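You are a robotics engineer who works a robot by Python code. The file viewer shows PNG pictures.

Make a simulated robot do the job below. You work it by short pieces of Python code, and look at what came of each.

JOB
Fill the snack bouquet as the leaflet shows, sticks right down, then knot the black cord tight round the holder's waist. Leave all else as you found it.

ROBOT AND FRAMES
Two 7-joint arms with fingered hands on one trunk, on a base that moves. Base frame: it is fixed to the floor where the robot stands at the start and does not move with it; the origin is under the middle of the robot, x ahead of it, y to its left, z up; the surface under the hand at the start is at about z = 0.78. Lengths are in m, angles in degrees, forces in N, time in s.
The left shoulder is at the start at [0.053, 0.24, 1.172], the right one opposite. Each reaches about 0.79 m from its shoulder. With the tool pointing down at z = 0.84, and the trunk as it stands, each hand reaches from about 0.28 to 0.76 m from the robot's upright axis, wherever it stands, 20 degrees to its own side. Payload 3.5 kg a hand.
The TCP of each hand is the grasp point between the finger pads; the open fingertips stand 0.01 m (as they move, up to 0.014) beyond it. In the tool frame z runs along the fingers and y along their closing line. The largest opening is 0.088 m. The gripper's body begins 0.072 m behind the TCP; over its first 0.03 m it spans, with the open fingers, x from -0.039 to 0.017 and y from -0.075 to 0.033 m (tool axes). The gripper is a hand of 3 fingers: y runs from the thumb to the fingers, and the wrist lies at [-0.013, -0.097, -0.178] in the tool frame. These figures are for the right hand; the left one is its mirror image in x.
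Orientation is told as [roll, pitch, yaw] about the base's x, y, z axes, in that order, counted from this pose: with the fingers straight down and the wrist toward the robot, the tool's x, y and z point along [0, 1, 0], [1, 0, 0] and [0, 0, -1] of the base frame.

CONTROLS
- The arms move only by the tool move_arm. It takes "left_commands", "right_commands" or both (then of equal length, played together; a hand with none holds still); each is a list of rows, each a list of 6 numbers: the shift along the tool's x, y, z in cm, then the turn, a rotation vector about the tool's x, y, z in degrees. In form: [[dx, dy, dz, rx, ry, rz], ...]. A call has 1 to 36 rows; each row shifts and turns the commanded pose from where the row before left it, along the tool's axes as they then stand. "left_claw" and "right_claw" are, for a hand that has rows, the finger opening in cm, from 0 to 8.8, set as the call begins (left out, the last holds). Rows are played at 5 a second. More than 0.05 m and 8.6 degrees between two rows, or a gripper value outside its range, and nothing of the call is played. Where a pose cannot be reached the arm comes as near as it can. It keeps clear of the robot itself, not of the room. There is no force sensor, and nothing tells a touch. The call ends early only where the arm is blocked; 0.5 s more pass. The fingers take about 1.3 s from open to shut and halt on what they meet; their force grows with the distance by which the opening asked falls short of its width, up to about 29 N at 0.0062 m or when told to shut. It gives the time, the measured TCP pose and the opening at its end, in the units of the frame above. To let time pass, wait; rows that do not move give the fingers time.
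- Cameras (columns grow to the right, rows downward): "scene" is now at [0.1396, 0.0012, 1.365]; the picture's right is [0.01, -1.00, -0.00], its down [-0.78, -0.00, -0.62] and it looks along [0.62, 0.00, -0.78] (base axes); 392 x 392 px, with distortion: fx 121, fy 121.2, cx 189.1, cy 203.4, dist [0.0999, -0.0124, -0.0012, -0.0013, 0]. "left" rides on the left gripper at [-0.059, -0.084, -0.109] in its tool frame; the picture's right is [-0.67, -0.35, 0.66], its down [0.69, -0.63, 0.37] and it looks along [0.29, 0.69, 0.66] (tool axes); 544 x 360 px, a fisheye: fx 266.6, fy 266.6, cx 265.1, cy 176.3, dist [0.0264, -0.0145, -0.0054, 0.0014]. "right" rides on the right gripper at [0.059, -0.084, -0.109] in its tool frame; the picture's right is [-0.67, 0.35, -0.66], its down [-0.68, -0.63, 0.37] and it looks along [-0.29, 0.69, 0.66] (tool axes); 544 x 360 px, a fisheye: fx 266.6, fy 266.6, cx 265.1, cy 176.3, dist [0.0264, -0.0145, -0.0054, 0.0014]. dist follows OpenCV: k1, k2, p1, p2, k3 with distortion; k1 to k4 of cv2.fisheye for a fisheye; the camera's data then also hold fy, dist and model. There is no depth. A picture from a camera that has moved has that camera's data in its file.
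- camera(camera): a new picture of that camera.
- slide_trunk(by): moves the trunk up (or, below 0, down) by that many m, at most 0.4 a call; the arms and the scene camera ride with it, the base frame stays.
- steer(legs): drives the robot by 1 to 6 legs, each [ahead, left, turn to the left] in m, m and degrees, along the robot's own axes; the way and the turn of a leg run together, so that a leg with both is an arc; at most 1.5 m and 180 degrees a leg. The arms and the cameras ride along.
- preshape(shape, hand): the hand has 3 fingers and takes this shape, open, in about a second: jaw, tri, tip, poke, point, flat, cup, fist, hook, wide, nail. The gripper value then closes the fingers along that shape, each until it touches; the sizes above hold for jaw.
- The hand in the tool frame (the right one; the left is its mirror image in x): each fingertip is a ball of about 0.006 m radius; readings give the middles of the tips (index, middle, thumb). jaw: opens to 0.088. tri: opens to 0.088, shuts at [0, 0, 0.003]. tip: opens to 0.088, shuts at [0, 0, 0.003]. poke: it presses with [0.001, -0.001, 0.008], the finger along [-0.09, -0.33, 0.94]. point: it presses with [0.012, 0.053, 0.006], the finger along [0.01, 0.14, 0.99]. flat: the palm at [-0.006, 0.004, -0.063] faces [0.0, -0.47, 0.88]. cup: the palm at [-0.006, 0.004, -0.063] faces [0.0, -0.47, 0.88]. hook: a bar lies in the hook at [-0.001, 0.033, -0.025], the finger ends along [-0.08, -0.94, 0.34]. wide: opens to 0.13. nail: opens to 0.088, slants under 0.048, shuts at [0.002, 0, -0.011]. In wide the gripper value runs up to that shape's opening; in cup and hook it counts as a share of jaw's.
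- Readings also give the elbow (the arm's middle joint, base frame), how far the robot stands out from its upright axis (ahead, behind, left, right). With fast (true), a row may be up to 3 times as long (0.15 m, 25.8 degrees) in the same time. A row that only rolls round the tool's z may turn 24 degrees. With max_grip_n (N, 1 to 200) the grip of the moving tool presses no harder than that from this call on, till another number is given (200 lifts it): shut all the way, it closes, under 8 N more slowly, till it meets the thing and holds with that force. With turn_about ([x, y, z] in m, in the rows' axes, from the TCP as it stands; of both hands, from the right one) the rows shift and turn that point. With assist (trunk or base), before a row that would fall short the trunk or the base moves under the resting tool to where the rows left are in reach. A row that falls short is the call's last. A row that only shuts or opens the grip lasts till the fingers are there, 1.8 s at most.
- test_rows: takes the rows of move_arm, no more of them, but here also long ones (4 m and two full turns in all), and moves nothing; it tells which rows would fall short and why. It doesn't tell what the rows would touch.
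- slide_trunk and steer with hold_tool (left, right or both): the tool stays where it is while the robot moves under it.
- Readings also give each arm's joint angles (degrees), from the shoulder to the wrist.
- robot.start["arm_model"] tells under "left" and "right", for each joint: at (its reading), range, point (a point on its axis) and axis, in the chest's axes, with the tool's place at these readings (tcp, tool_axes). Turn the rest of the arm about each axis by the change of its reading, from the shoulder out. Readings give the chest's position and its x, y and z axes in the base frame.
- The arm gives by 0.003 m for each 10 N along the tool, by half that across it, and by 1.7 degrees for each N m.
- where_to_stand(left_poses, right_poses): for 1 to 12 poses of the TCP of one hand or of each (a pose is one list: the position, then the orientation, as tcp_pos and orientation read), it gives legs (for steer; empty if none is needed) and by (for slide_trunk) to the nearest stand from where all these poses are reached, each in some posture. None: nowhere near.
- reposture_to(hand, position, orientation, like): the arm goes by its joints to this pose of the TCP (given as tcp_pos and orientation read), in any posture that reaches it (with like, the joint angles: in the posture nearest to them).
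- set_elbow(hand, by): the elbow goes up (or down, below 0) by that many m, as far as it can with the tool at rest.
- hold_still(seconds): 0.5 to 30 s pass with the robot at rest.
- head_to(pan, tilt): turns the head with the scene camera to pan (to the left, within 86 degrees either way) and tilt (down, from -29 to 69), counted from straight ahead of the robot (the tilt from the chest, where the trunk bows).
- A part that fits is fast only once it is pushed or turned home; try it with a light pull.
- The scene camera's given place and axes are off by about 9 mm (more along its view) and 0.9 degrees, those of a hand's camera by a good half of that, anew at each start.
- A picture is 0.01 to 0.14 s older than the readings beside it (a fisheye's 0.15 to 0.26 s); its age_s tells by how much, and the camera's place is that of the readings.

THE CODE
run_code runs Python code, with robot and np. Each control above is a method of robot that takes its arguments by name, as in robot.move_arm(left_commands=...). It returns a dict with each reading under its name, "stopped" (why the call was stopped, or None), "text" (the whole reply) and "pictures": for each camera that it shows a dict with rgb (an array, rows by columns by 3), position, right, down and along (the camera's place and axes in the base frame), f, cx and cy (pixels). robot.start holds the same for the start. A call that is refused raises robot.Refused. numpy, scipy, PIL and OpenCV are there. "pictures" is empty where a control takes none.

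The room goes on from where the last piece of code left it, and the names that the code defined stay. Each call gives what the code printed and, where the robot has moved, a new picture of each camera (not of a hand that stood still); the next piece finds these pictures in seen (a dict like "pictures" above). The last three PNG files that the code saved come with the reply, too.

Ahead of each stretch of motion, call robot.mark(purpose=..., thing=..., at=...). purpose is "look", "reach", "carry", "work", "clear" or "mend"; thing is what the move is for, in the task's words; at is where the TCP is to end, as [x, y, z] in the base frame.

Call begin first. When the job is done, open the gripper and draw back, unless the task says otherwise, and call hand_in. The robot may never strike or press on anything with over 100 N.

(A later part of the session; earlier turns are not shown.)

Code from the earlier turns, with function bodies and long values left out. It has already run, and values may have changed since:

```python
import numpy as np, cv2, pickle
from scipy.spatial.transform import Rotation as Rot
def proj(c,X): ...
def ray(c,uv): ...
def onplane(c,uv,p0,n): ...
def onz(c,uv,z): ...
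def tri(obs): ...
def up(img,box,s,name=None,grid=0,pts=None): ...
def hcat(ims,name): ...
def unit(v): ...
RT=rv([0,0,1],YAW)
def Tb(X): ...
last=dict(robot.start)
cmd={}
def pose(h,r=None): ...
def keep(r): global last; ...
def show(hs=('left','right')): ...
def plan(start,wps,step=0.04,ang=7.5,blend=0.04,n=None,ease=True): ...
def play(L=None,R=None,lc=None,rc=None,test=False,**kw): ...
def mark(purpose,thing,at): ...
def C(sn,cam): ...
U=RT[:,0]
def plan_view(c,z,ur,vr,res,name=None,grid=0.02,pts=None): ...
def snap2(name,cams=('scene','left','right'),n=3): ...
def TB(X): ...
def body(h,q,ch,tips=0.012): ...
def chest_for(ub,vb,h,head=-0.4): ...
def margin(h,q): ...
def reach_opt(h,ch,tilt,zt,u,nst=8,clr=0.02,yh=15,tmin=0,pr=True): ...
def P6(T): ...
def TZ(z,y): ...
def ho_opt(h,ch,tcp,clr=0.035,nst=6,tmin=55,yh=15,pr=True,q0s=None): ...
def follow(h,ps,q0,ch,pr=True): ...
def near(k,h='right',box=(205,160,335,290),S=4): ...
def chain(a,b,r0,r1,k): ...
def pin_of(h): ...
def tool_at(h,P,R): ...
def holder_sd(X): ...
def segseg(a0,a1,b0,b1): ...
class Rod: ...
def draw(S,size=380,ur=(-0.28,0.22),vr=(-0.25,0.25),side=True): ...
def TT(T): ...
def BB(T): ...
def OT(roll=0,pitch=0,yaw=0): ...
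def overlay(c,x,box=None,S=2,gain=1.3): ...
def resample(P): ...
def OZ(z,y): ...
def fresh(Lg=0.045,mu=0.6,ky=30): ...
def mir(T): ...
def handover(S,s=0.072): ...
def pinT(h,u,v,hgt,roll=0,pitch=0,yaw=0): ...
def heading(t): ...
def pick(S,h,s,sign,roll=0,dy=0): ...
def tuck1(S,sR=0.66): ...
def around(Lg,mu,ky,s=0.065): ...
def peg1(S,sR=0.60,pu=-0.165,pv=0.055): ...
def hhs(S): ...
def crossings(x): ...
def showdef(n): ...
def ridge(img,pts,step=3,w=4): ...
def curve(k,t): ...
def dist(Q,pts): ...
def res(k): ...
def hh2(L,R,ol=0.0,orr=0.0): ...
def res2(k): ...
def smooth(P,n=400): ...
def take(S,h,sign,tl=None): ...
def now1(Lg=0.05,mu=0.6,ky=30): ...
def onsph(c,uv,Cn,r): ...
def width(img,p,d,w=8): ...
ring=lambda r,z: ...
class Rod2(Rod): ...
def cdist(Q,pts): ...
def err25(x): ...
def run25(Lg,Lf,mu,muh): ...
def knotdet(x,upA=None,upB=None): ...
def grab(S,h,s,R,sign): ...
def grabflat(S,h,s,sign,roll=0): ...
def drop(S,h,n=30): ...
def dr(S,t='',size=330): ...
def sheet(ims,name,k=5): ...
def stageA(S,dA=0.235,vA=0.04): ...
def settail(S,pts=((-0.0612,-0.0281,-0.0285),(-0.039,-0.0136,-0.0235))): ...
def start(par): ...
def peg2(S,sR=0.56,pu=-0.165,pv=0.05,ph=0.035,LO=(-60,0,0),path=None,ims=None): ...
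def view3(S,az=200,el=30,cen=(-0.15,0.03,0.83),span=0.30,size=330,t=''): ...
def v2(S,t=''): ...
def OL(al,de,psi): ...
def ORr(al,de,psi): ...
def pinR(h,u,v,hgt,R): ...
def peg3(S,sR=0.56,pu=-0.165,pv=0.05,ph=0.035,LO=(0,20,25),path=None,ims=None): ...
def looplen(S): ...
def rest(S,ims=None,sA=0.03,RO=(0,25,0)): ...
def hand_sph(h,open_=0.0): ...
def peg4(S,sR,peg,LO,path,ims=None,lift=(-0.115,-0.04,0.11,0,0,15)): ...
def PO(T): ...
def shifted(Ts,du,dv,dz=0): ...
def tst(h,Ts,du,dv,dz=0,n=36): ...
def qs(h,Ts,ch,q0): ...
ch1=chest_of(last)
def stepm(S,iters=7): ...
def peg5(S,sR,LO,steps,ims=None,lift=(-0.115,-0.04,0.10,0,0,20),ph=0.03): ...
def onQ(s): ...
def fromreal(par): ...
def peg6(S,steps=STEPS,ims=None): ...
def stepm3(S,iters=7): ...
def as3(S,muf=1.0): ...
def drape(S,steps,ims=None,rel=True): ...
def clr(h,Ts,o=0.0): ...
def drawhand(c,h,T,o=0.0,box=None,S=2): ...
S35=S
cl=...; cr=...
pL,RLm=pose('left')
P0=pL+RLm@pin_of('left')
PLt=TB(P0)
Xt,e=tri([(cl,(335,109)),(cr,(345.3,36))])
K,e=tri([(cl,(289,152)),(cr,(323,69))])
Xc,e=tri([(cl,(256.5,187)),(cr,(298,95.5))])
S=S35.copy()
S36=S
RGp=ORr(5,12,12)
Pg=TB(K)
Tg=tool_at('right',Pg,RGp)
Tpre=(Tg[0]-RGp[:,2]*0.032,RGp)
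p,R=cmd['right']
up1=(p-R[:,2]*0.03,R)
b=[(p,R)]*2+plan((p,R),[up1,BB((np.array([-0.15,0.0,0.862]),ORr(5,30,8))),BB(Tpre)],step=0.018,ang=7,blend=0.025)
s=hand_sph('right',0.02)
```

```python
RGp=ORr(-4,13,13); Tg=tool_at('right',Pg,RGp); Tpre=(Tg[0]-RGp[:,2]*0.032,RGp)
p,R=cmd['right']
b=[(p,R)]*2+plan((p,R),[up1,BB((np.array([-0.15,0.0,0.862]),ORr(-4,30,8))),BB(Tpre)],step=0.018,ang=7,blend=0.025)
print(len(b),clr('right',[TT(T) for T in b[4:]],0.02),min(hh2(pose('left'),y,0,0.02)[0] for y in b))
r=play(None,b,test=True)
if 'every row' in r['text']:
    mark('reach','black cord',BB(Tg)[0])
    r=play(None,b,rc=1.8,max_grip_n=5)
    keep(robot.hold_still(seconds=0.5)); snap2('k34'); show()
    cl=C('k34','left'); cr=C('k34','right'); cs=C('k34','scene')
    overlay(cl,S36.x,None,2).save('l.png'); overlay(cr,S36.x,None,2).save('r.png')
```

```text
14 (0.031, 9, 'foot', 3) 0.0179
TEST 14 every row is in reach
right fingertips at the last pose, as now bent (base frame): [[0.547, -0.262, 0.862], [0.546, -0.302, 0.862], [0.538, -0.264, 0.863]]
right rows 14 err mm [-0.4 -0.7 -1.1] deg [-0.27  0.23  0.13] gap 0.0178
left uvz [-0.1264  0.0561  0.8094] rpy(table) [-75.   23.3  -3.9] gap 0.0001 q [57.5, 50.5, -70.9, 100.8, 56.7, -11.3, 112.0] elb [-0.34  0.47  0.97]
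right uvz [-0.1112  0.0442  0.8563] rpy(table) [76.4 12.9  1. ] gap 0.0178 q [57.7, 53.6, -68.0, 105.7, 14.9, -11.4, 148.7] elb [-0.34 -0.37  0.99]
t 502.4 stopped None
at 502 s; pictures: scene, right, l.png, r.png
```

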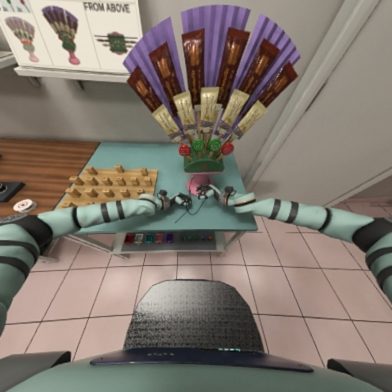

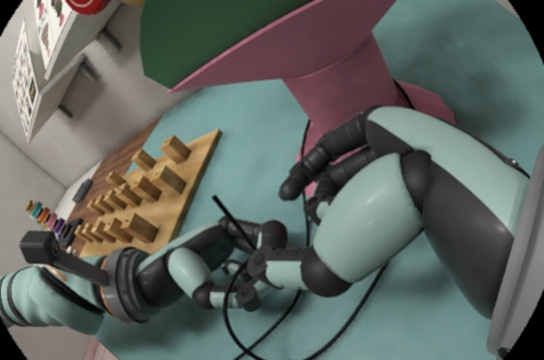

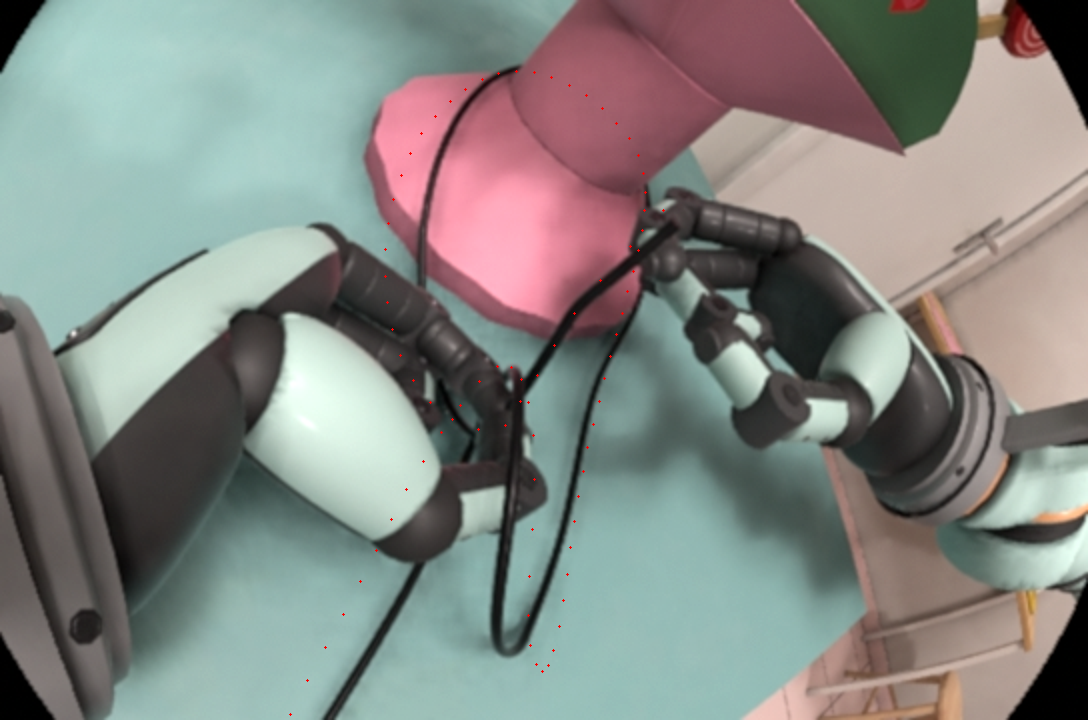

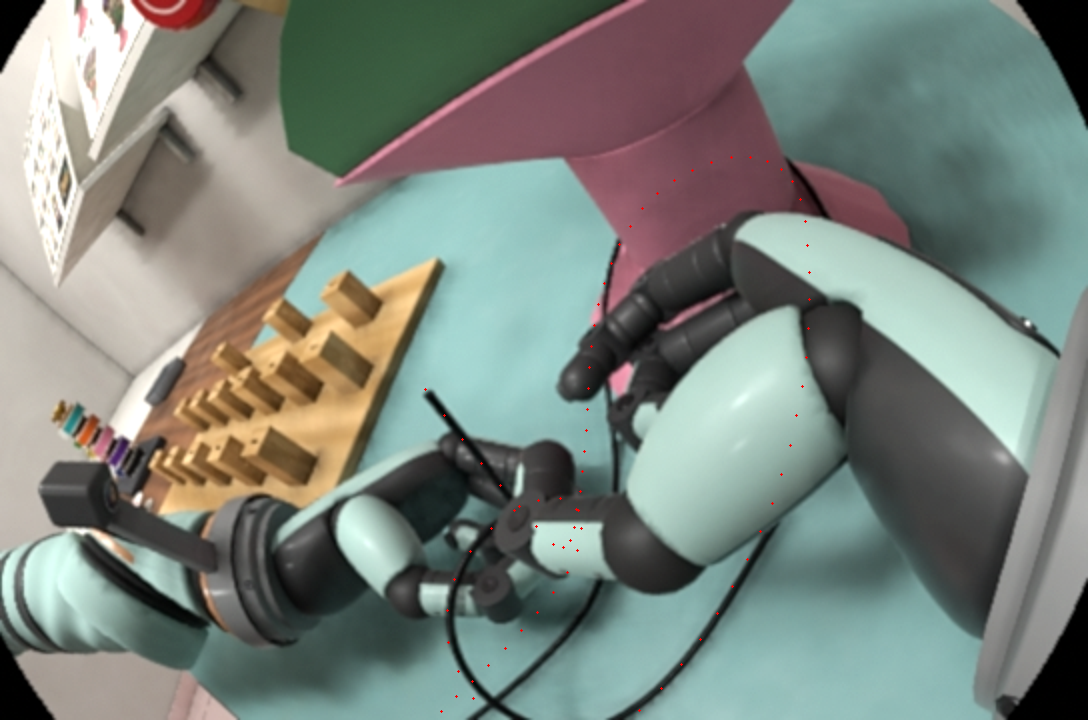

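```python
pR,RR=pose('right')
Xt,e=tri([(cl,(337,112)),(cr,(214.3,196.3))]); print('tip',TB(Xt),e,RR.T@(Xt-pR))
pr_=ridge(cr['rgb'],[(216,199),(222,208)],step=2,w=3); print(pr_.round(1))
nrm=np.cross(ray(cr,(214.3,196.3)),ray(cr,(254,249)))
pl_=ridge(cl['rgb'],[(314,131),(300,143),(290,152),(280,168),(268,188)],step=5,w=5)
for uv in pl_:
    Y=onplane(cl,uv,np.array(cr['position']),nrm); print(uv.round(0),TB(Y),RR.T@(Y-pR),proj(cr,Y).round(0))
up(np.clip(cr['rgb']*1.7,0,255).astype(np.uint8),(195,175,305,285),8,'o.png',grid=10,pts=[(214.3,196.3),(254,249)])
```

```text
tip [-0.1084  0.0645  0.8796] [array([ 0.2, -0.8]), array([0.2, 0.6])] [ 0.0275 -0.0022  0.0142]
[[215.8 199.1]
 [217.1 200.7]
 [218.3 202.3]
 [219.6 203.8]
 [220.8 205.4]
 [222.1 207. ]]
[314. 131.] [-0.1105  0.0662  0.8671] [ 0.0156 -0.0014  0.0189] [226. 212.]
[310. 135.] [-0.1109  0.0665  0.865 ] [ 0.0136 -0.0012  0.0197] [228. 215.]
[307. 138.] [-0.1112  0.0669  0.8628] [ 0.0116 -0.0011  0.0206] [230. 217.]
[303. 141.] [-0.1115  0.0673  0.8606] [ 0.0096 -0.0009  0.0215] [232. 220.]
[299. 144.] [-0.1118  0.0677  0.8584] [ 0.0075 -0.0007  0.0224] [234. 222.]
[295. 147.] [-0.1122  0.068   0.8562] [ 0.0054 -0.0005  0.0233] [235. 225.]
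[291. 151.] [-0.1126  0.0683  0.8539] [ 0.0032 -0.0004  0.0241] [237. 227.]
[288. 154.] [-0.1131  0.0686  0.8516] [ 0.0009 -0.0004  0.0249] [239. 230.]
[285. 158.] [-0.1138  0.0685  0.8492] [-0.0015 -0.0005  0.0255] [241. 233.]
[282. 163.] [-0.1146  0.0683  0.8468] [-0.0039 -0.0009  0.0259] [244. 236.]
[279. 167.] [-0.1154  0.0682  0.8444] [-0.0064 -0.0011  0.0264] [246. 238.]
[277. 171.] [-0.1163  0.0681  0.8419] [-0.009  -0.0014  0.0269] [248. 241.]
[274. 175.] [-0.1171  0.0679  0.8394] [-0.0116 -0.0016  0.0274] [250. 244.]
[271. 179.] [-0.118   0.0678  0.8368] [-0.0143 -0.0019  0.0279] [253. 248.]
[268. 184.] [-0.1189  0.0676  0.8341] [-0.0171 -0.0022  0.0284] [255. 251.]
at 502 s; pictures: o.png
```

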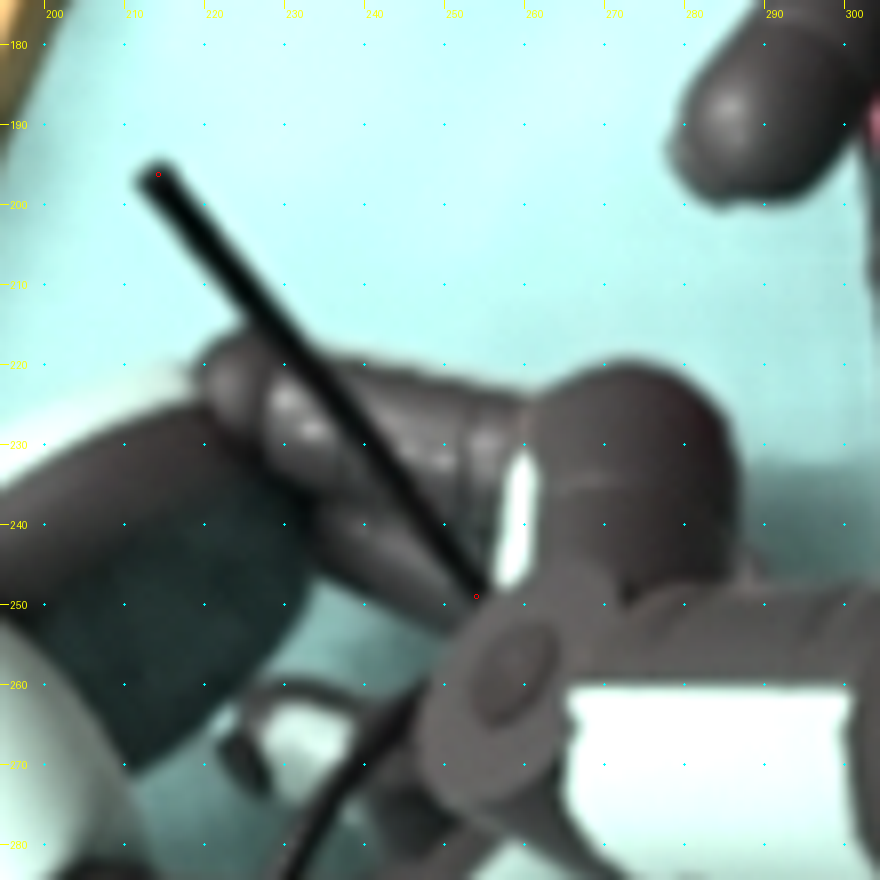

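```python
Yp=onplane(cl,(289.5,152.5),np.array(cr['position']),nrm); loc=RR.T@(Yp-pR); print(loc)
p,R=cmd['right']; tgt=(p+RR@(loc-np.array([0.002,-0.001,-0.008])),R)
b=plan((p,R),[tgt],step=0.011)
r=play(None,b,max_grip_n=5); keep(robot.hold_still(seconds=0.5)); snap2('k35'); show(('right',))
cl=C('k35','left'); cr=C('k35','right'); pR,RR=pose('right'); print(RR.T@(Yp-pR),last['right_fingertips'])
mk=[pR+RR@np.array(q) for q in [(0.002,-0.001,-0.0085),(0.002,-0.001,-0.0115)]]
hcat([up(np.clip(cr['rgb']*1.6,0,255).astype(np.uint8),(225,150,335,260),7,pts=[proj(cr,x) for x in mk]),up(np.clip(cl['rgb']*1.6,0,255).astype(np.uint8),(240,95,350,205),7,pts=[proj(cl,x) for x in mk])],'o.png')
```

```text
[ 0.0021 -0.0004  0.0245]
right rows 5 err mm [ 0.1 -0.8  0.1] deg [-0.27  0.23  0.13] gap 0.0178
right uvz [-0.1122  0.0754  0.8499] rpy(table) [76.3 12.9  1. ] gap 0.0178 q [57.6, 47.9, -67.5, 103.9, 15.2, -15.5, 148.4] elb [-0.33 -0.35  0.97]
t 504.1 stopped None
[ 0.0009 -0.0014 -0.0073] [[0.0019, 0.0151, -0.0108], [-0.0066, -0.0031, -0.0396], [0.0012, -0.0148, -0.0112]]
at 504 s; pictures: scene, right, o.png
```

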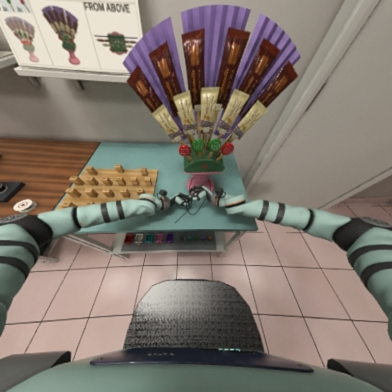

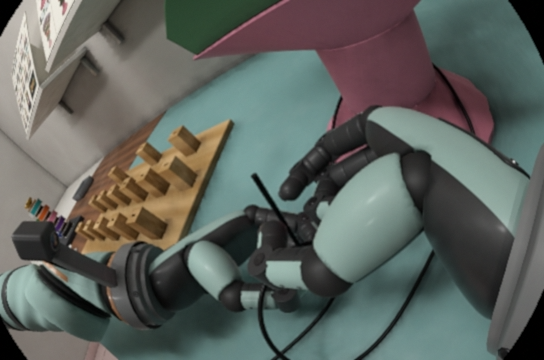

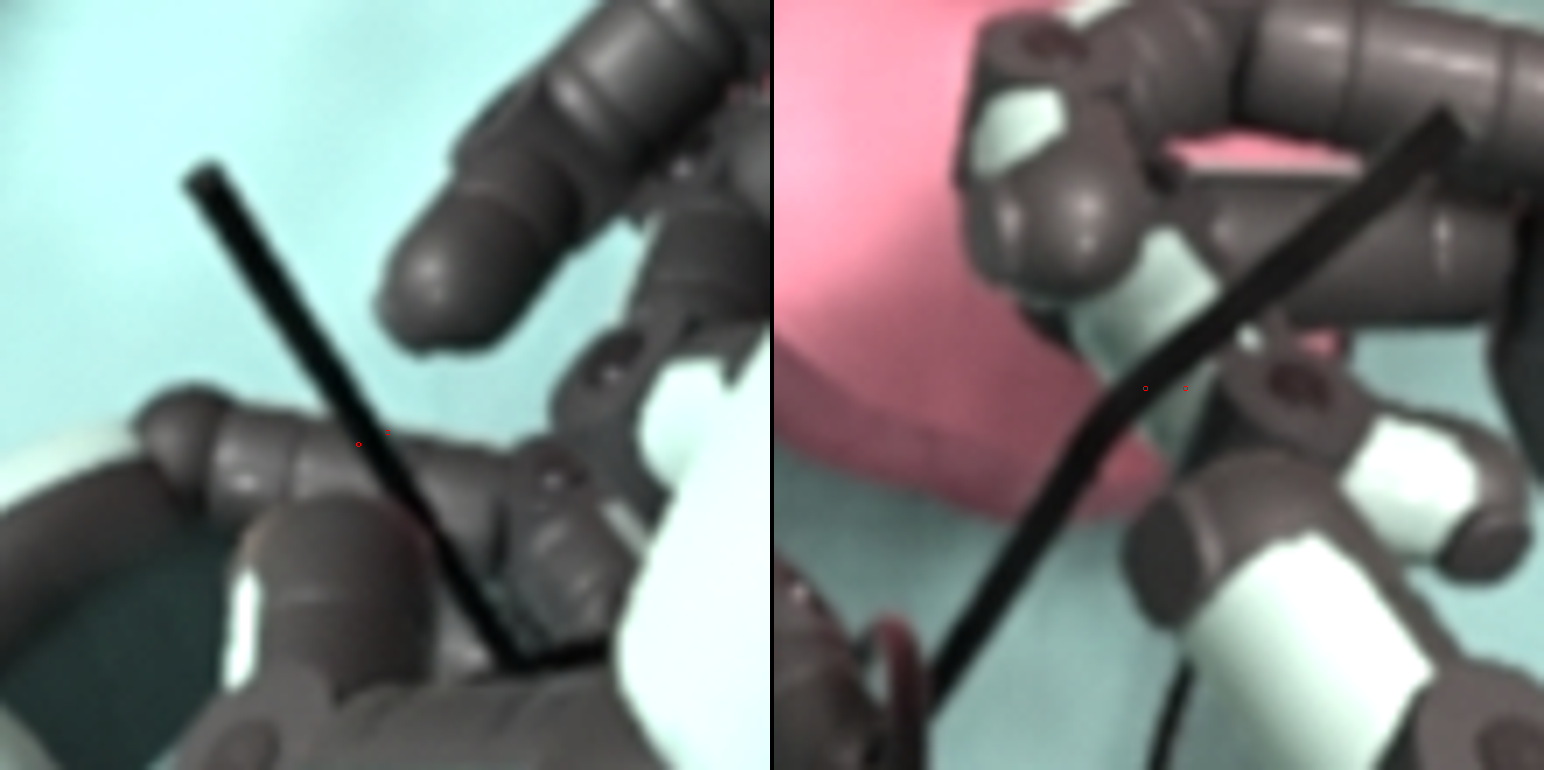

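```python
p,R=cmd['right']
r=play(None,[(p,R)]*6,rc=0,max_grip_n=5); keep(robot.hold_still(seconds=0.5)); snap2('k36'); show(('right',))
cl=C('k36','left'); cr=C('k36','right'); pR,RR=pose('right'); print(RR.T@(Yp-pR),last['right_fingertips'],last['right_finger_gap'])
mk=[pR+RR@np.array(q) for q in [(0.002,-0.001,-0.0085),(0.002,-0.001,-0.0115)]]
hcat([up(np.clip(cr['rgb']*1.6,0,255).astype(np.uint8),(225,150,335,260),7,pts=[proj(cr,x) for x in mk]),up(np.clip(cl['rgb']*1.6,0,255).astype(np.uint8),(240,95,350,205),7,pts=[proj(cl,x) for x in mk])],'o.png')
```

```text
right rows 6 err mm [ 0.3 -1.2 -0. ] deg [-0.37  0.23  0.05] gap 0.0001
right uvz [-0.1122  0.0753  0.8499] rpy(table) [76.3 12.9  1. ] gap 0.0001 q [57.5, 47.9, -67.5, 103.9, 15.2, -15.5, 148.4] elb [-0.33 -0.35  0.97]
t 506.9 stopped None
[ 0.0009 -0.0014 -0.0073] [[0.0027, 0.0032, -0.0103], [-0.0063, -0.0019, -0.0477], [0.0011, -0.0075, -0.0111]] 0.0001
at 507 s; pictures: scene, right, o.png
```

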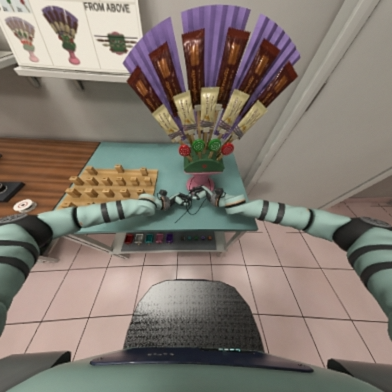

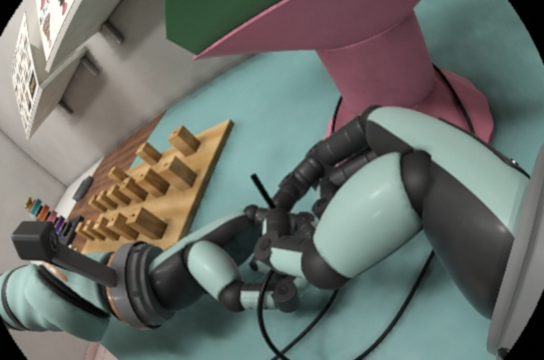

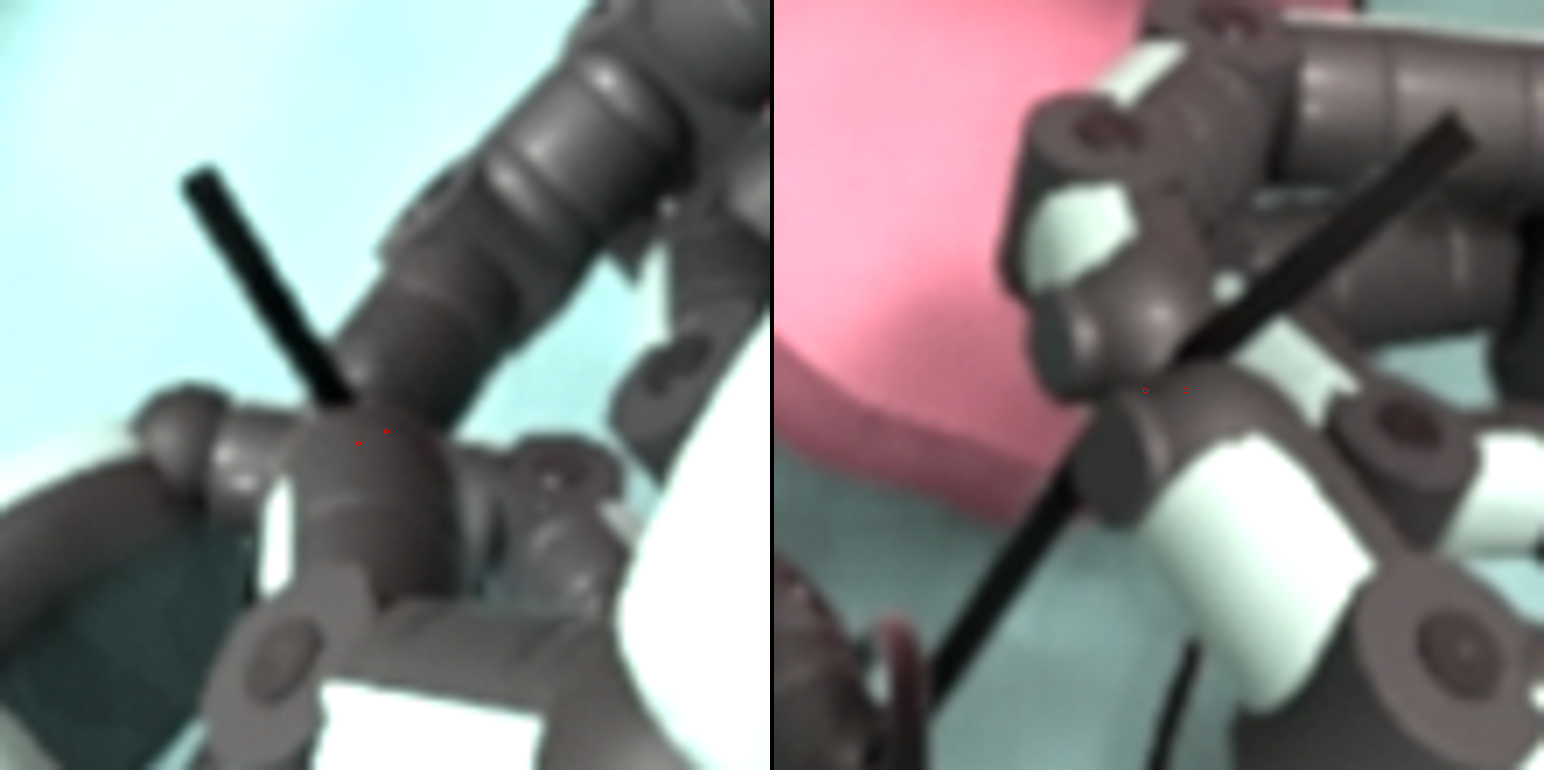

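```python
S=S36.copy(); S.watch=None; S.hands['right']=TT(pose('right')); S.prev=dict(S.hands); print(S.take('right',-1,(-0.96,0,0.28)))
del S.grip['left']; S.open['left']=0.016; p,R=S.hands['left']; S.settle(10); S.move(L=[(p+R@[0,0,-0.04]+[0,0,0.01],R)],ds=0.002); del S.hands['left']; S.settle(30); S37=S
ims=[v2(S,'LH off %d'%knotdet(S.x,upB=S.x[-1]+[0,0.3,0]))]
for q,ro in [((-0.135,0.03,0.06),(-10,20,0)),((-0.16,0.01,0.055),(-15,25,-10)),((-0.12,0.0,0.06),(-10,20,0))]:
    S=S37.copy(); S.move(R=[pinR('right',*q,ORr(*ro))],ds=0.002); P,t=S.at(0.83); yw=np.degrees(np.arctan2(-t[0],t[1]))
    out=[]
    for y_ in (yw,yw-15,yw-25): T=pinT('left',P[0],P[1],0,0,0,y_); out.append(hh2(T,S.hands['right'],0.016,0)[0])
    S.hands['left']=pinT('left',P[0],P[1],0,0,0,yw-20); print(q,P.round(3),round(yw),out); ims.append(v2(S,str(q)))
sheet(ims,'o.png',5)
```

```text
(np.float64(0.027), np.float64(0.0008386461028845656))
(-0.135, 0.03, 0.06) [-0.192  0.118  0.783] 47 [np.float64(0.0189), np.float64(0.0397), np.float64(0.0528)]
(-0.16, 0.01, 0.055) [-0.186  0.115  0.783] 38 [np.float64(0.0305), np.float64(0.0514), np.float64(0.0673)]
(-0.12, 0.0, 0.06) [-0.18   0.115  0.783] 41 [np.float64(0.0432), np.float64(0.0683), np.float64(0.0855)]
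at 507 s; pictures: o.png
```

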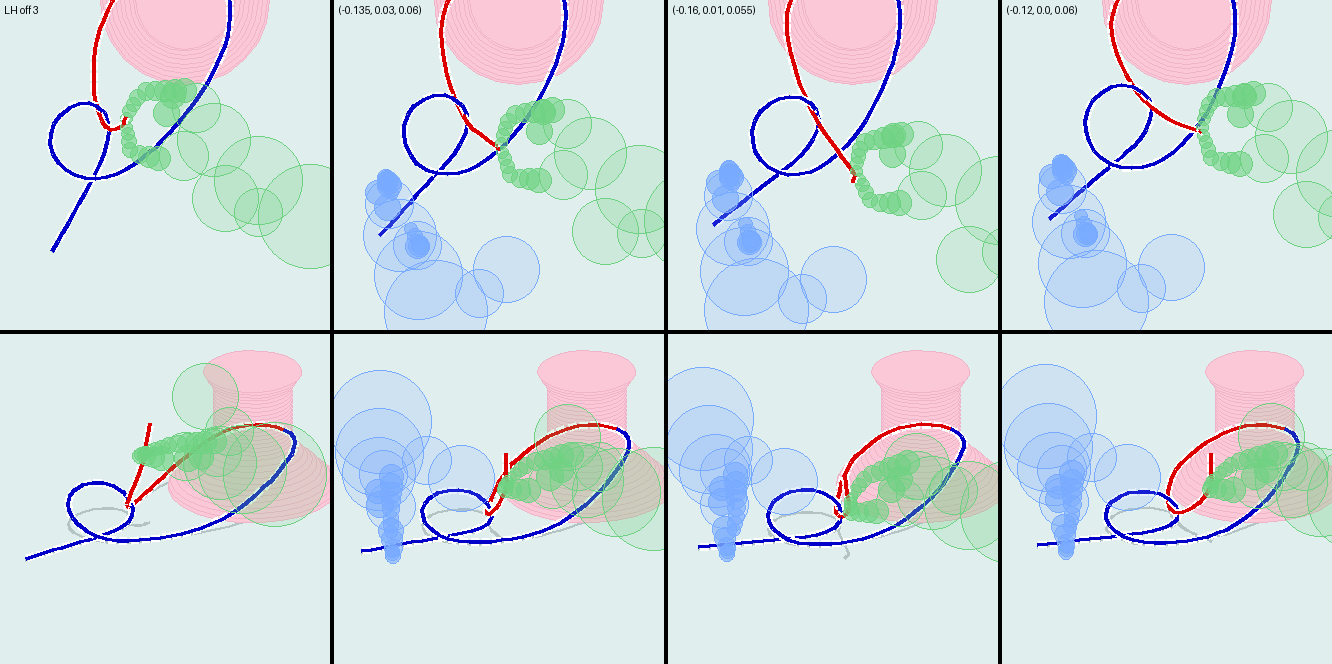

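```python
p,R=cmd['left']; back=(p-R[:,2]*0.045+[0,0,0.008],R)
Lh=pinT('left',-0.19,0.125,0.05,0,0,18)
a=[(p,R)]*2+plan((p,R),[back,BB(pinT('left',-0.17,0.14,0.07,-35,10,5)),BB(Lh)],step=0.016,ang=7,blend=0.025)
Rw=pinR('right',-0.14,0.025,0.062,ORr(-12,22,-3))
b=[cmd['right']]*6+plan(cmd['right'],[BB(Rw)],n=len(a)-8)
b=b+[b[-1]]*(len(a)-len(b))
print(len(a),clr('left',[TT(T) for T in a],0.016),clr('right',[TT(T) for T in b]),min(hh2(x,y,0.016,0)[0] for x,y in zip(a,b)))
x=follow('left',a,np.array(last['left_joint angles']),ch1); y=follow('right',b,np.array(last['right_joint angles']),ch1)
r=play(a,b,test=True)
S=S36.copy(); S.watch=None; S.hands['right']=TT(pose('right')); S.prev=dict(S.hands); S.take('right',-1,(-0.96,0,0.28)); del S.grip['left']; S.open['left']=0.016
for x,y in zip(a,b): S.move(L=[TT(x)],R=[TT(y)],ds=0.002,settle=3)
S.settle(30); S38=S; hcat([view3(S,180,89.9),view3(S,205,25)],'o.png'); print(knotdet(S.x,upB=S.x[-1]+[0,0.3,0]),S.x[-1])
```

```text
19 (0.0118, 1, 'table', 15) (0.0359, 5, 'foot', 7) 0.0234
left min clr (0.006, 6, 'table', 0.0002, 44) max err 0.0002 min margin 11 q end [  63.   35.  -63.  123.   84. -146.  158.]
right min clr (0.029, 5, 'foot', 0.0001, 24) max err 0.0002 min margin 24 q end [ 56.  56. -70. 104.   1.   3. 134.]
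TEST 19 every row is in reach
left fingertips at the last pose, as now bent (base frame): [[0.456, -0.181, 0.835], [0.447, -0.174, 0.873], [0.447, -0.184, 0.837]]
right fingertips at the last pose, as now bent (base frame): [[0.518, -0.277, 0.847], [0.527, -0.315, 0.851], [0.509, -0.282, 0.845]]
3 [-0.2151  0.1238  0.7826]
at 507 s; pictures: scene, o.png
```

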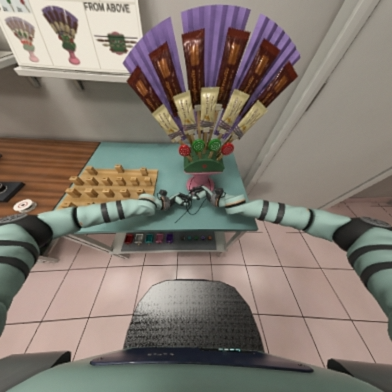

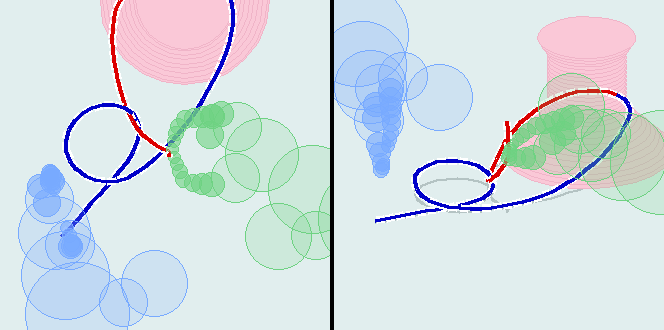

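```python
p,R=cmd['left']; back=(p-R[:,2]*0.05+[0,0,0.012],R)
a=[(p,R)]*2+plan((p,R),[back],step=0.016)
mark('clear','black cord',back[0])
r=play(a,None,lc=1.6,max_grip_n=5); keep(robot.hold_still(seconds=0.5)); snap2('k37'); show()
cl=C('k37','left'); cr=C('k37','right'); cs=C('k37','scene')
overlay(cl,S37.x,None,2).save('l.png'); overlay(cr,S37.x,None,2).save('r.png')
```

```text
left rows 7 err mm [ 0.3 -0.5 -0. ] deg [-0.33  0.08  0.1 ] gap 0.017
left uvz [-0.1175  0.104   0.8335] rpy(table) [-75.1  23.3  -3.9] gap 0.017 q [69.4, 61.0, -85.1, 103.6, 63.1, 0.9, 109.2] elb [-0.33  0.5   1.04]
right uvz [-0.1121  0.0754  0.8499] rpy(table) [76.3 12.9  1. ] gap 0.0001 q [57.6, 47.9, -67.5, 103.9, 15.2, -15.5, 148.4] elb [-0.33 -0.35  0.97]
t 510.0 stopped None
at 510 s; pictures: scene, left, l.png, r.png
```

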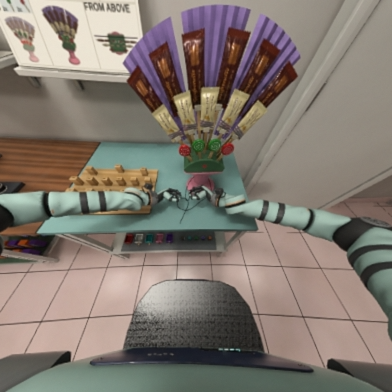

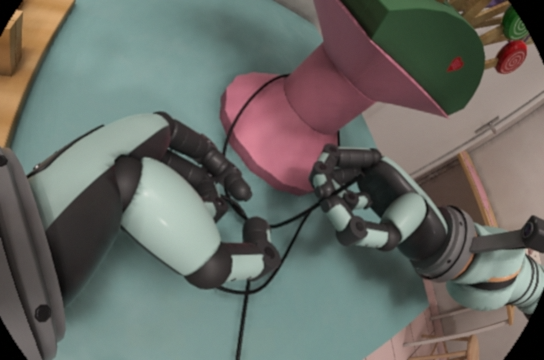

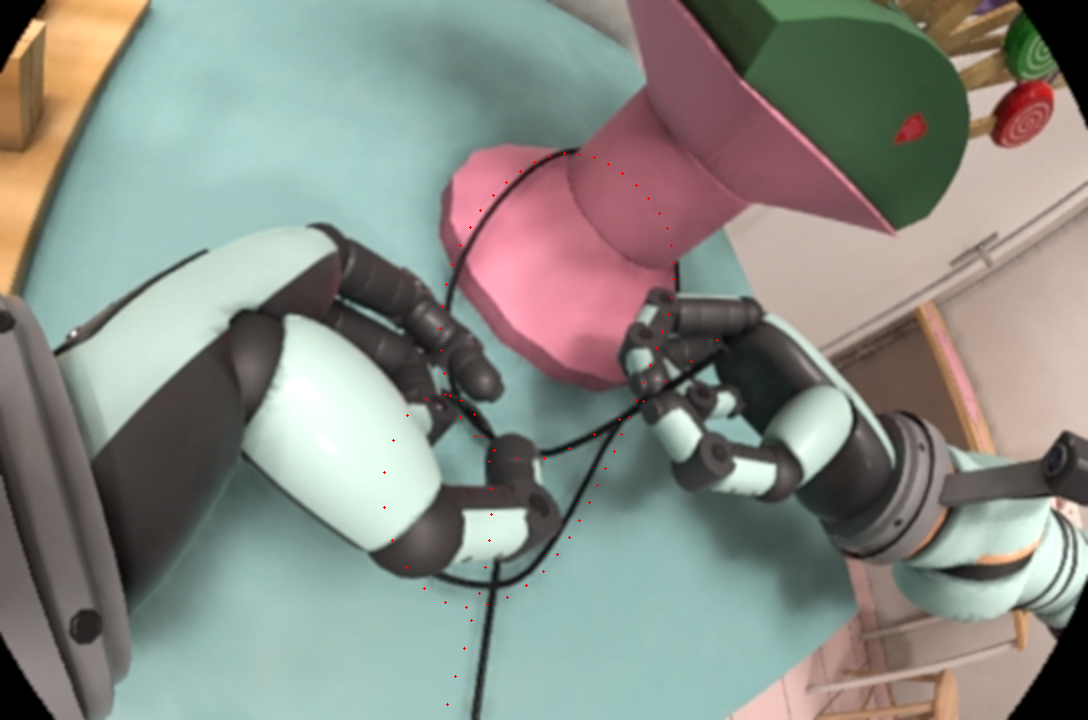

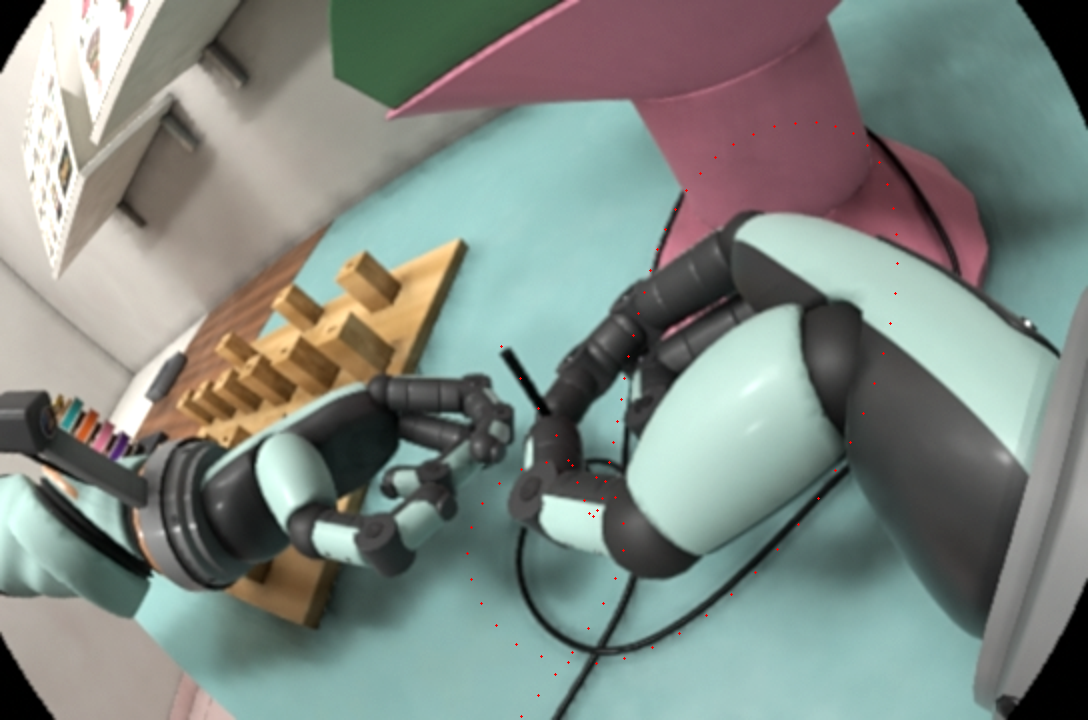

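```python
tl_=[TB(onz(cl,q,0.7827)) for q in ridge(cl['rgb'],[(246.5,298),(243,325),(238.7,357)],step=12,w=4)]; print(np.round(tl_,4))
tr_=[TB(onz(cr,q,0.7827)) for q in ridge(cr['rgb'],[(294,334),(279,358)],step=12,w=4)]; print(np.round(tr_,4))
cs2=dict(cs); cs2['position']=np.array(cs['position'])+RT@np.array([-0.001,0.011,0])
plan_view(cs2,0.7827,(-0.05,-0.28),(0.22,-0.08),0.0005,'o.png',grid=0.02)
for yw_ in (-110,-125):
    Lh=pinT('left',-0.2,0.11,0.035,0,0,yw_); Ld=pinT('left',-0.2,0.11,0.0,0,0,yw_); Lf_=pinT('left',-0.055,0.29,0.075,0,0,-90)
    a=plan(cmd['left'],[BB(Lh),BB(Ld),BB(Lh),BB(Lf_)],step=0.025,ang=8,blend=0.005)
    print(yw_,len(a),clr('left',[TT(T) for T in a[:16]],0.016),min(hh2(x,pose('right'),0.016,0)[0] for x in a)); x=follow('left',a,np.array(last['left_joint angles']),ch1)
    r=play(a[:36],None,test=True)
```

```text
[[-0.1603  0.0889  0.7827]
 [-0.1683  0.0921  0.7827]
 [-0.1763  0.0951  0.7827]
 [-0.1841  0.0981  0.7827]
 [-0.192   0.1011  0.7827]]
[[-0.1636  0.0861  0.7827]
 [-0.1713  0.0892  0.7827]
 [-0.1791  0.0921  0.7827]]
Traceback (most recent call last):
  File "code287", line 4, in <module>
    plan_view(cs2,0.7827,(-0.05,-0.28),(0.22,-0.08),0.0005,'o.png',grid=0.02)
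    ~~~~~~~~~^^^^^^^^^^^^^^^^^^^^^^^^^^^^^^^^^^^^^^^^^^^^^^^^^^^^^^^^^^^^^^^^
  File "code16", line 4, in plan_view
    def plan_view(c,z,ur,vr,res,name=None,grid=0.02,pts=None): return rect(c,W(0,0,z),V,U,(max(vr),min(vr)),(max(ur),min(ur)),res,name,grid,pts)
                                                                      ~~~~^^^^^^^^^^^^^^^^^^^^^^^^^^^^^^^^^^^^^^^^^^^^^^^^^^^^^^^^^^^^^^^^^^^^^^
TypeError: float() argument must be a string or a real number, not 'dict'
at 510 s; pictures: none, as the robot has not moved
```

```python
V=RT[:,1].copy(); print(U,RT[:,0],V)
import types
used=set()
for n in ['W','Tb','TB','TT','BB','Ori','OT','OZ','pinT','follow','body','env','play','plan','snap2','C','plan_view','front','rect','near','show','pose','rows_from','fk','densify']:
    f=globals()[n]; used|={x for x in f.__code__.co_names if x in globals() and not isinstance(globals()[x],(types.FunctionType,types.ModuleType,type))}
print({k:type(globals()[k]).__name__ for k in used})
plan_view(cs2,0.7827,(-0.05,-0.28),(0.22,-0.08),0.0005,'o.png',grid=0.02)
for yw_ in (-110,-125):
    Lh=pinT('left',-0.2,0.11,0.035,0,0,yw_); Ld=pinT('left',-0.2,0.11,0.0,0,0,yw_); Lf_=pinT('left',-0.055,0.29,0.075,0,0,-90)
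    a=plan(cmd['left'],[BB(Lh),BB(Ld),BB(Lh),BB(Lf_)],step=0.025,ang=8,blend=0.005)
    print(yw_,len(a),clr('left',[TT(T) for T in a[:16]],0.016),min(hh2(x,pose('right'),0.016,0)[0] for x in a)); x=follow('left',a,np.array(last['left_joint angles']),ch1)
    r=play(a[:36],None,test=True)
```

```text
[0.9938 0.1115 0.    ] [0.9938 0.1115 0.    ] [-0.1115  0.9938  0.    ]
{'Z': 'ndarray', 'V': 'ndarray', 'AM': 'dict', 'ZT': 'float', 'H': 'ndarray', 'HV': 'float', 'LOG': 'list', 'SP2': 'ndarray', 'RT': 'ndarray', 'T': 'tuple', 'DP': 'dict', 'RC': 'float', 'PICS': 'dict', 'cmd': 'dict', 'R0': 'ndarray', 'r_': 'ndarray', 'last': 'dict', 'U': 'ndarray', 'CAL': 'dict', 'robot': 'Robot'}
-110 31 (0.0229, 2, 'rack', 19) 0.0138
left min clr (-0.004, 10, 'table', 0.0, 19) max err 0.0001 min margin 16 q end [ 109.   56. -131.   69.  -20.   62.   61.]
TEST 31 every row is in reach
left fingertips at the last pose, as now bent (base frame): [[0.57, -0.017, 0.862], [0.577, 0.001, 0.891], [0.567, 0.012, 0.863]]
-125 32 (0.0195, 3, 'rack', 19) 0.0123
left min clr (-0.003, 10, 'table', 0.0, 23) max err 0.0001 min margin 19 q end [ 108.   57. -128.   69.  -24.   62.   63.]
TEST 32 every row is in reach
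left fingertips at the last pose, as now bent (base frame): [[0.57, -0.018, 0.861], [0.577, 0.0, 0.89], [0.566, 0.011, 0.862]]
at 510 s; pictures: scene, o.png
```

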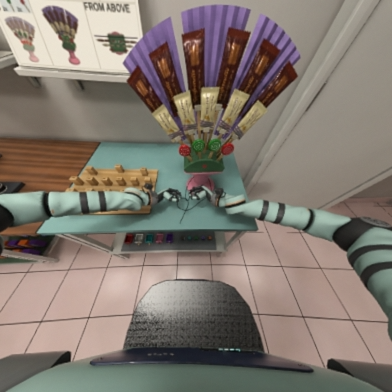

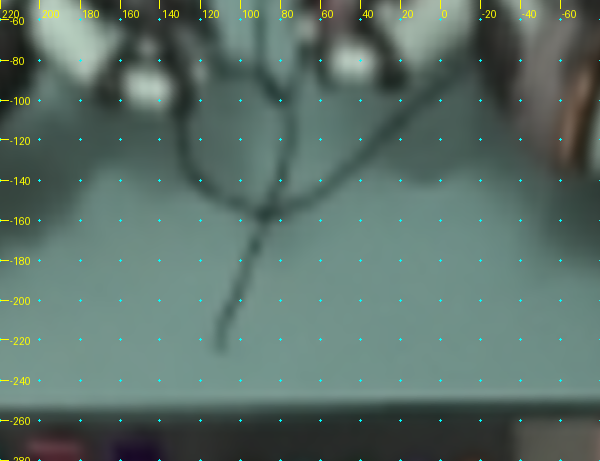

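```python
Pk=np.array([-0.198,0.1022]); yw=-111
Lh=pinT('left',*Pk,0.035,0,0,yw); p,R=cmd['left']
Rm=Rot.from_matrix(TT((p,R))[1]); Rmid=(Rm*Rot.from_rotvec((Rm.inv()*Rot.from_matrix(Lh[1])).as_rotvec()*0.45)).as_matrix()
a=plan(cmd['left'],[BB(pinR('left',-0.155,0.122,0.072,Rmid)),BB(Lh)],step=0.02,ang=8,blend=0.05)
s=hand_sph('left',0.016)
print(len(a),clr('left',[TT(T) for T in a],0.016),[float(hh2(x,pose('right'),0.016,0)[0]) for x in a]); x=follow('left',a,np.array(last['left_joint angles']),ch1)
print([float((np.linalg.norm((T[0]+s[:,:3]@T[1].T)[:,None]-S37.x,axis=2)-s[:,3,None]).min().round(3)) for T in map(TT,a)])
r=play(a,None,test=True)
```

```text
19 (0.0248, 0, 'rack', 19) [0.0439, 0.0421, 0.0402, 0.0388, 0.0368, 0.0343, 0.0325, 0.0311, 0.0282, 0.0238, 0.02, 0.0173, 0.0184, 0.0208, 0.0205, 0.0241, 0.0299, 0.0365, 0.0392]
left min clr (0.019, 10, 'table', 0.0, 20) max err 0.0001 min margin 20 q end [ 115.   42. -127.  100.  -18.   33.   73.]
[0.02, 0.023, 0.027, 0.032, 0.037, 0.037, 0.035, 0.035, 0.035, 0.033, 0.034, 0.037, 0.037, 0.039, 0.041, 0.04, 0.038, 0.035, 0.034]
TEST 19 every row is in reach
left fingertips at the last pose, as now bent (base frame): [[0.443, -0.22, 0.821], [0.456, -0.206, 0.85], [0.451, -0.192, 0.822]]
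at 510 s; pictures: scene
```

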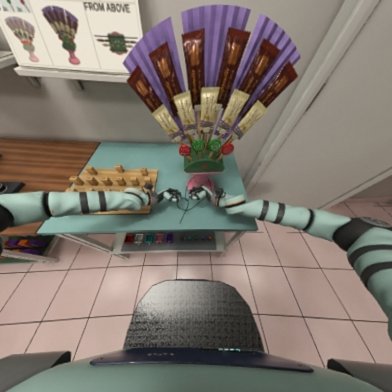

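```python
a=plan(cmd['left'],[BB(pinR('left',-0.168,0.13,0.07,Rmid)),BB(Lh)],step=0.02,ang=8,blend=0.05)
m=min(hh2(x,pose('right'),0.016,0)[0] for x in a); print(len(a),clr('left',[TT(T) for T in a],0.016),m)
r=play(a,None,test=True)
if 'every row' in r['text'] and m>0.025:
    mark('reach','black cord',BB(pinT('left',*Pk,0,0,0,yw))[0])
    r=play(a,None,lc=1.3,max_grip_n=5); keep(robot.hold_still(seconds=0.5)); snap2('k38'); show()
    cl=C('k38','left'); cr=C('k38','right'); pL,RLm=pose('left'); PL=TB(pL+RLm@pin_of('left')); print(PL)
    overlay(cl,np.array([[PL[0],PL[1],0.7827]]+tl_),None,2).save('l.png')
```

```text
19 (0.0239, 1, 'rack', 19) 0.0251
TEST 19 every row is in reach
left fingertips at the last pose, as now bent (base frame): [[0.443, -0.22, 0.821], [0.456, -0.206, 0.85], [0.45, -0.192, 0.822]]
left rows 19 err mm [-0.7  1.3  0.2] deg [-0.22 -0.02  0.1 ] gap 0.0137
left uvz [-0.1971  0.1016  0.8103] rpy(table) [   0.1   -0.2 -110.9] gap 0.0137 q [114.8, 42.7, -126.6, 100.7, -19.5, 32.2, 74.8] elb [-0.25  0.36  1.2 ]
right uvz [-0.1116  0.075   0.851 ] rpy(table) [76.4 12.9  1. ] gap 0.0001 q [57.5, 48.0, -67.5, 103.9, 15.2, -15.5, 148.4] elb [-0.33 -0.35  0.97]
t 515.3 stopped None
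[-0.1986  0.1033  0.8183]
at 515 s; pictures: scene, left, l.png
```

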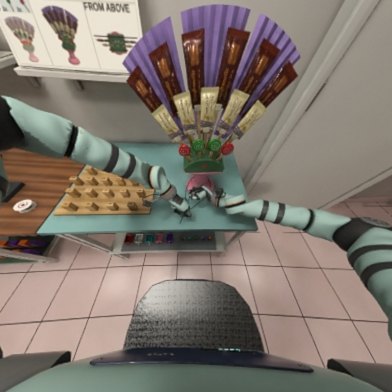

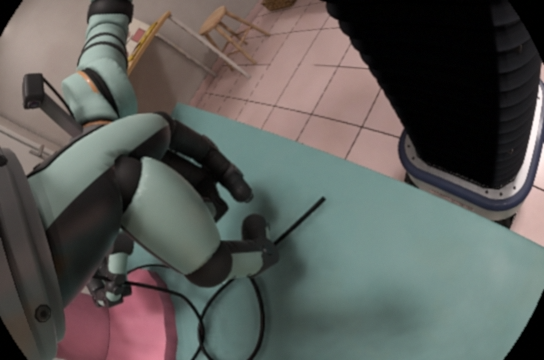

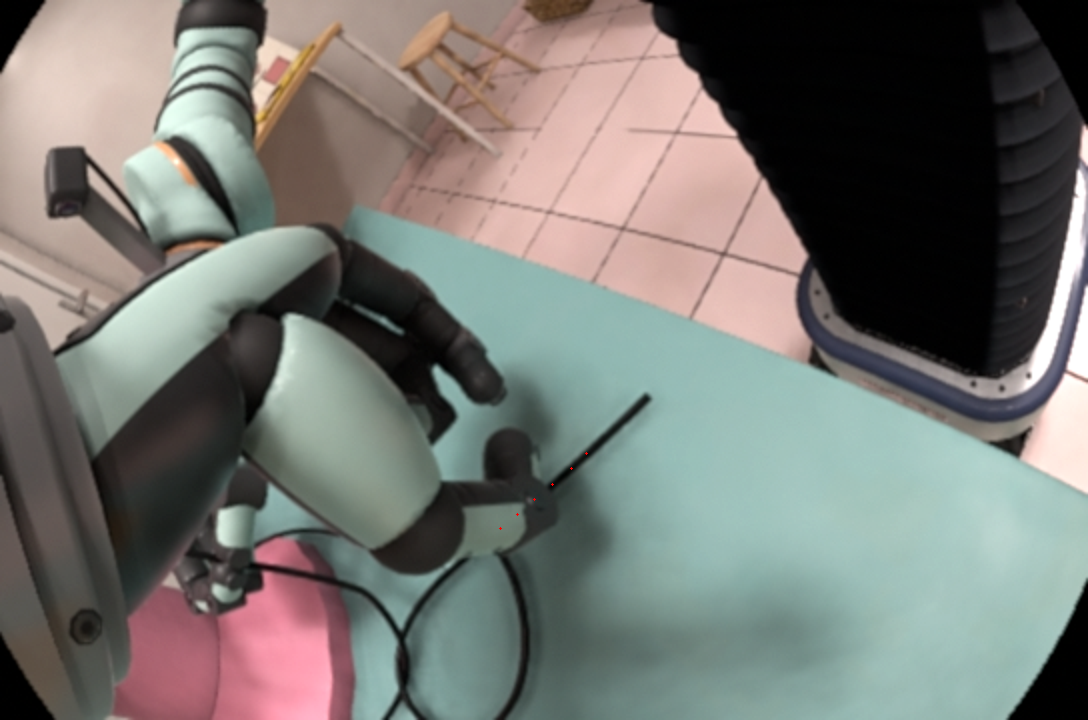

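```python
e_=TB(onz(cl,(324,199),0.7827)); m_=TB(onz(cl,(280,240.5),0.7827)); print(e_,m_,np.linalg.norm(e_[:2]-PL[:2]))
t=unit(m_-e_); off=np.r_[(e_+t*((PL-e_)@t)-PL)[:2],0]; print(off)
p,R=cmd['left']; tg=p+RT@off+[0,0,0.7748-pose('left')[0][2]]
r=play(plan((p,R),[(tg,R)],step=0.012),None,max_grip_n=5); keep(robot.hold_still(seconds=0.5)); snap2('k39',('left',)); print(Tb(pose('left')[0]),last['left_fingertips'])
cl=C('k39','left'); pL,RLm=pose('left')
im=up(np.clip(cl['rgb']*1.5,0,255).astype(np.uint8),(205,150,325,270),7,pts=[proj(cl,pL+RLm@np.array(q)) for q in [(-0.002,-0.001,-0.008),*last['left_fingertips']]]); im.save('o.png')
```

```text
[-0.2229  0.113   0.7827] [-0.1865  0.1004  0.7827] 0.026168922193612523
[0.0004 0.0012 0.    ]
left rows 5 err mm [0.5 1.4 2.5] deg [-0.22 -0.02  0.1 ] gap 0.0138
[-0.1957  0.1029  0.7764] [[-0.0022, 0.0129, -0.011], [0.0075, -0.0033, -0.0402], [-0.0027, -0.0127, -0.0122]]
at 517 s; pictures: scene, left, o.png
```

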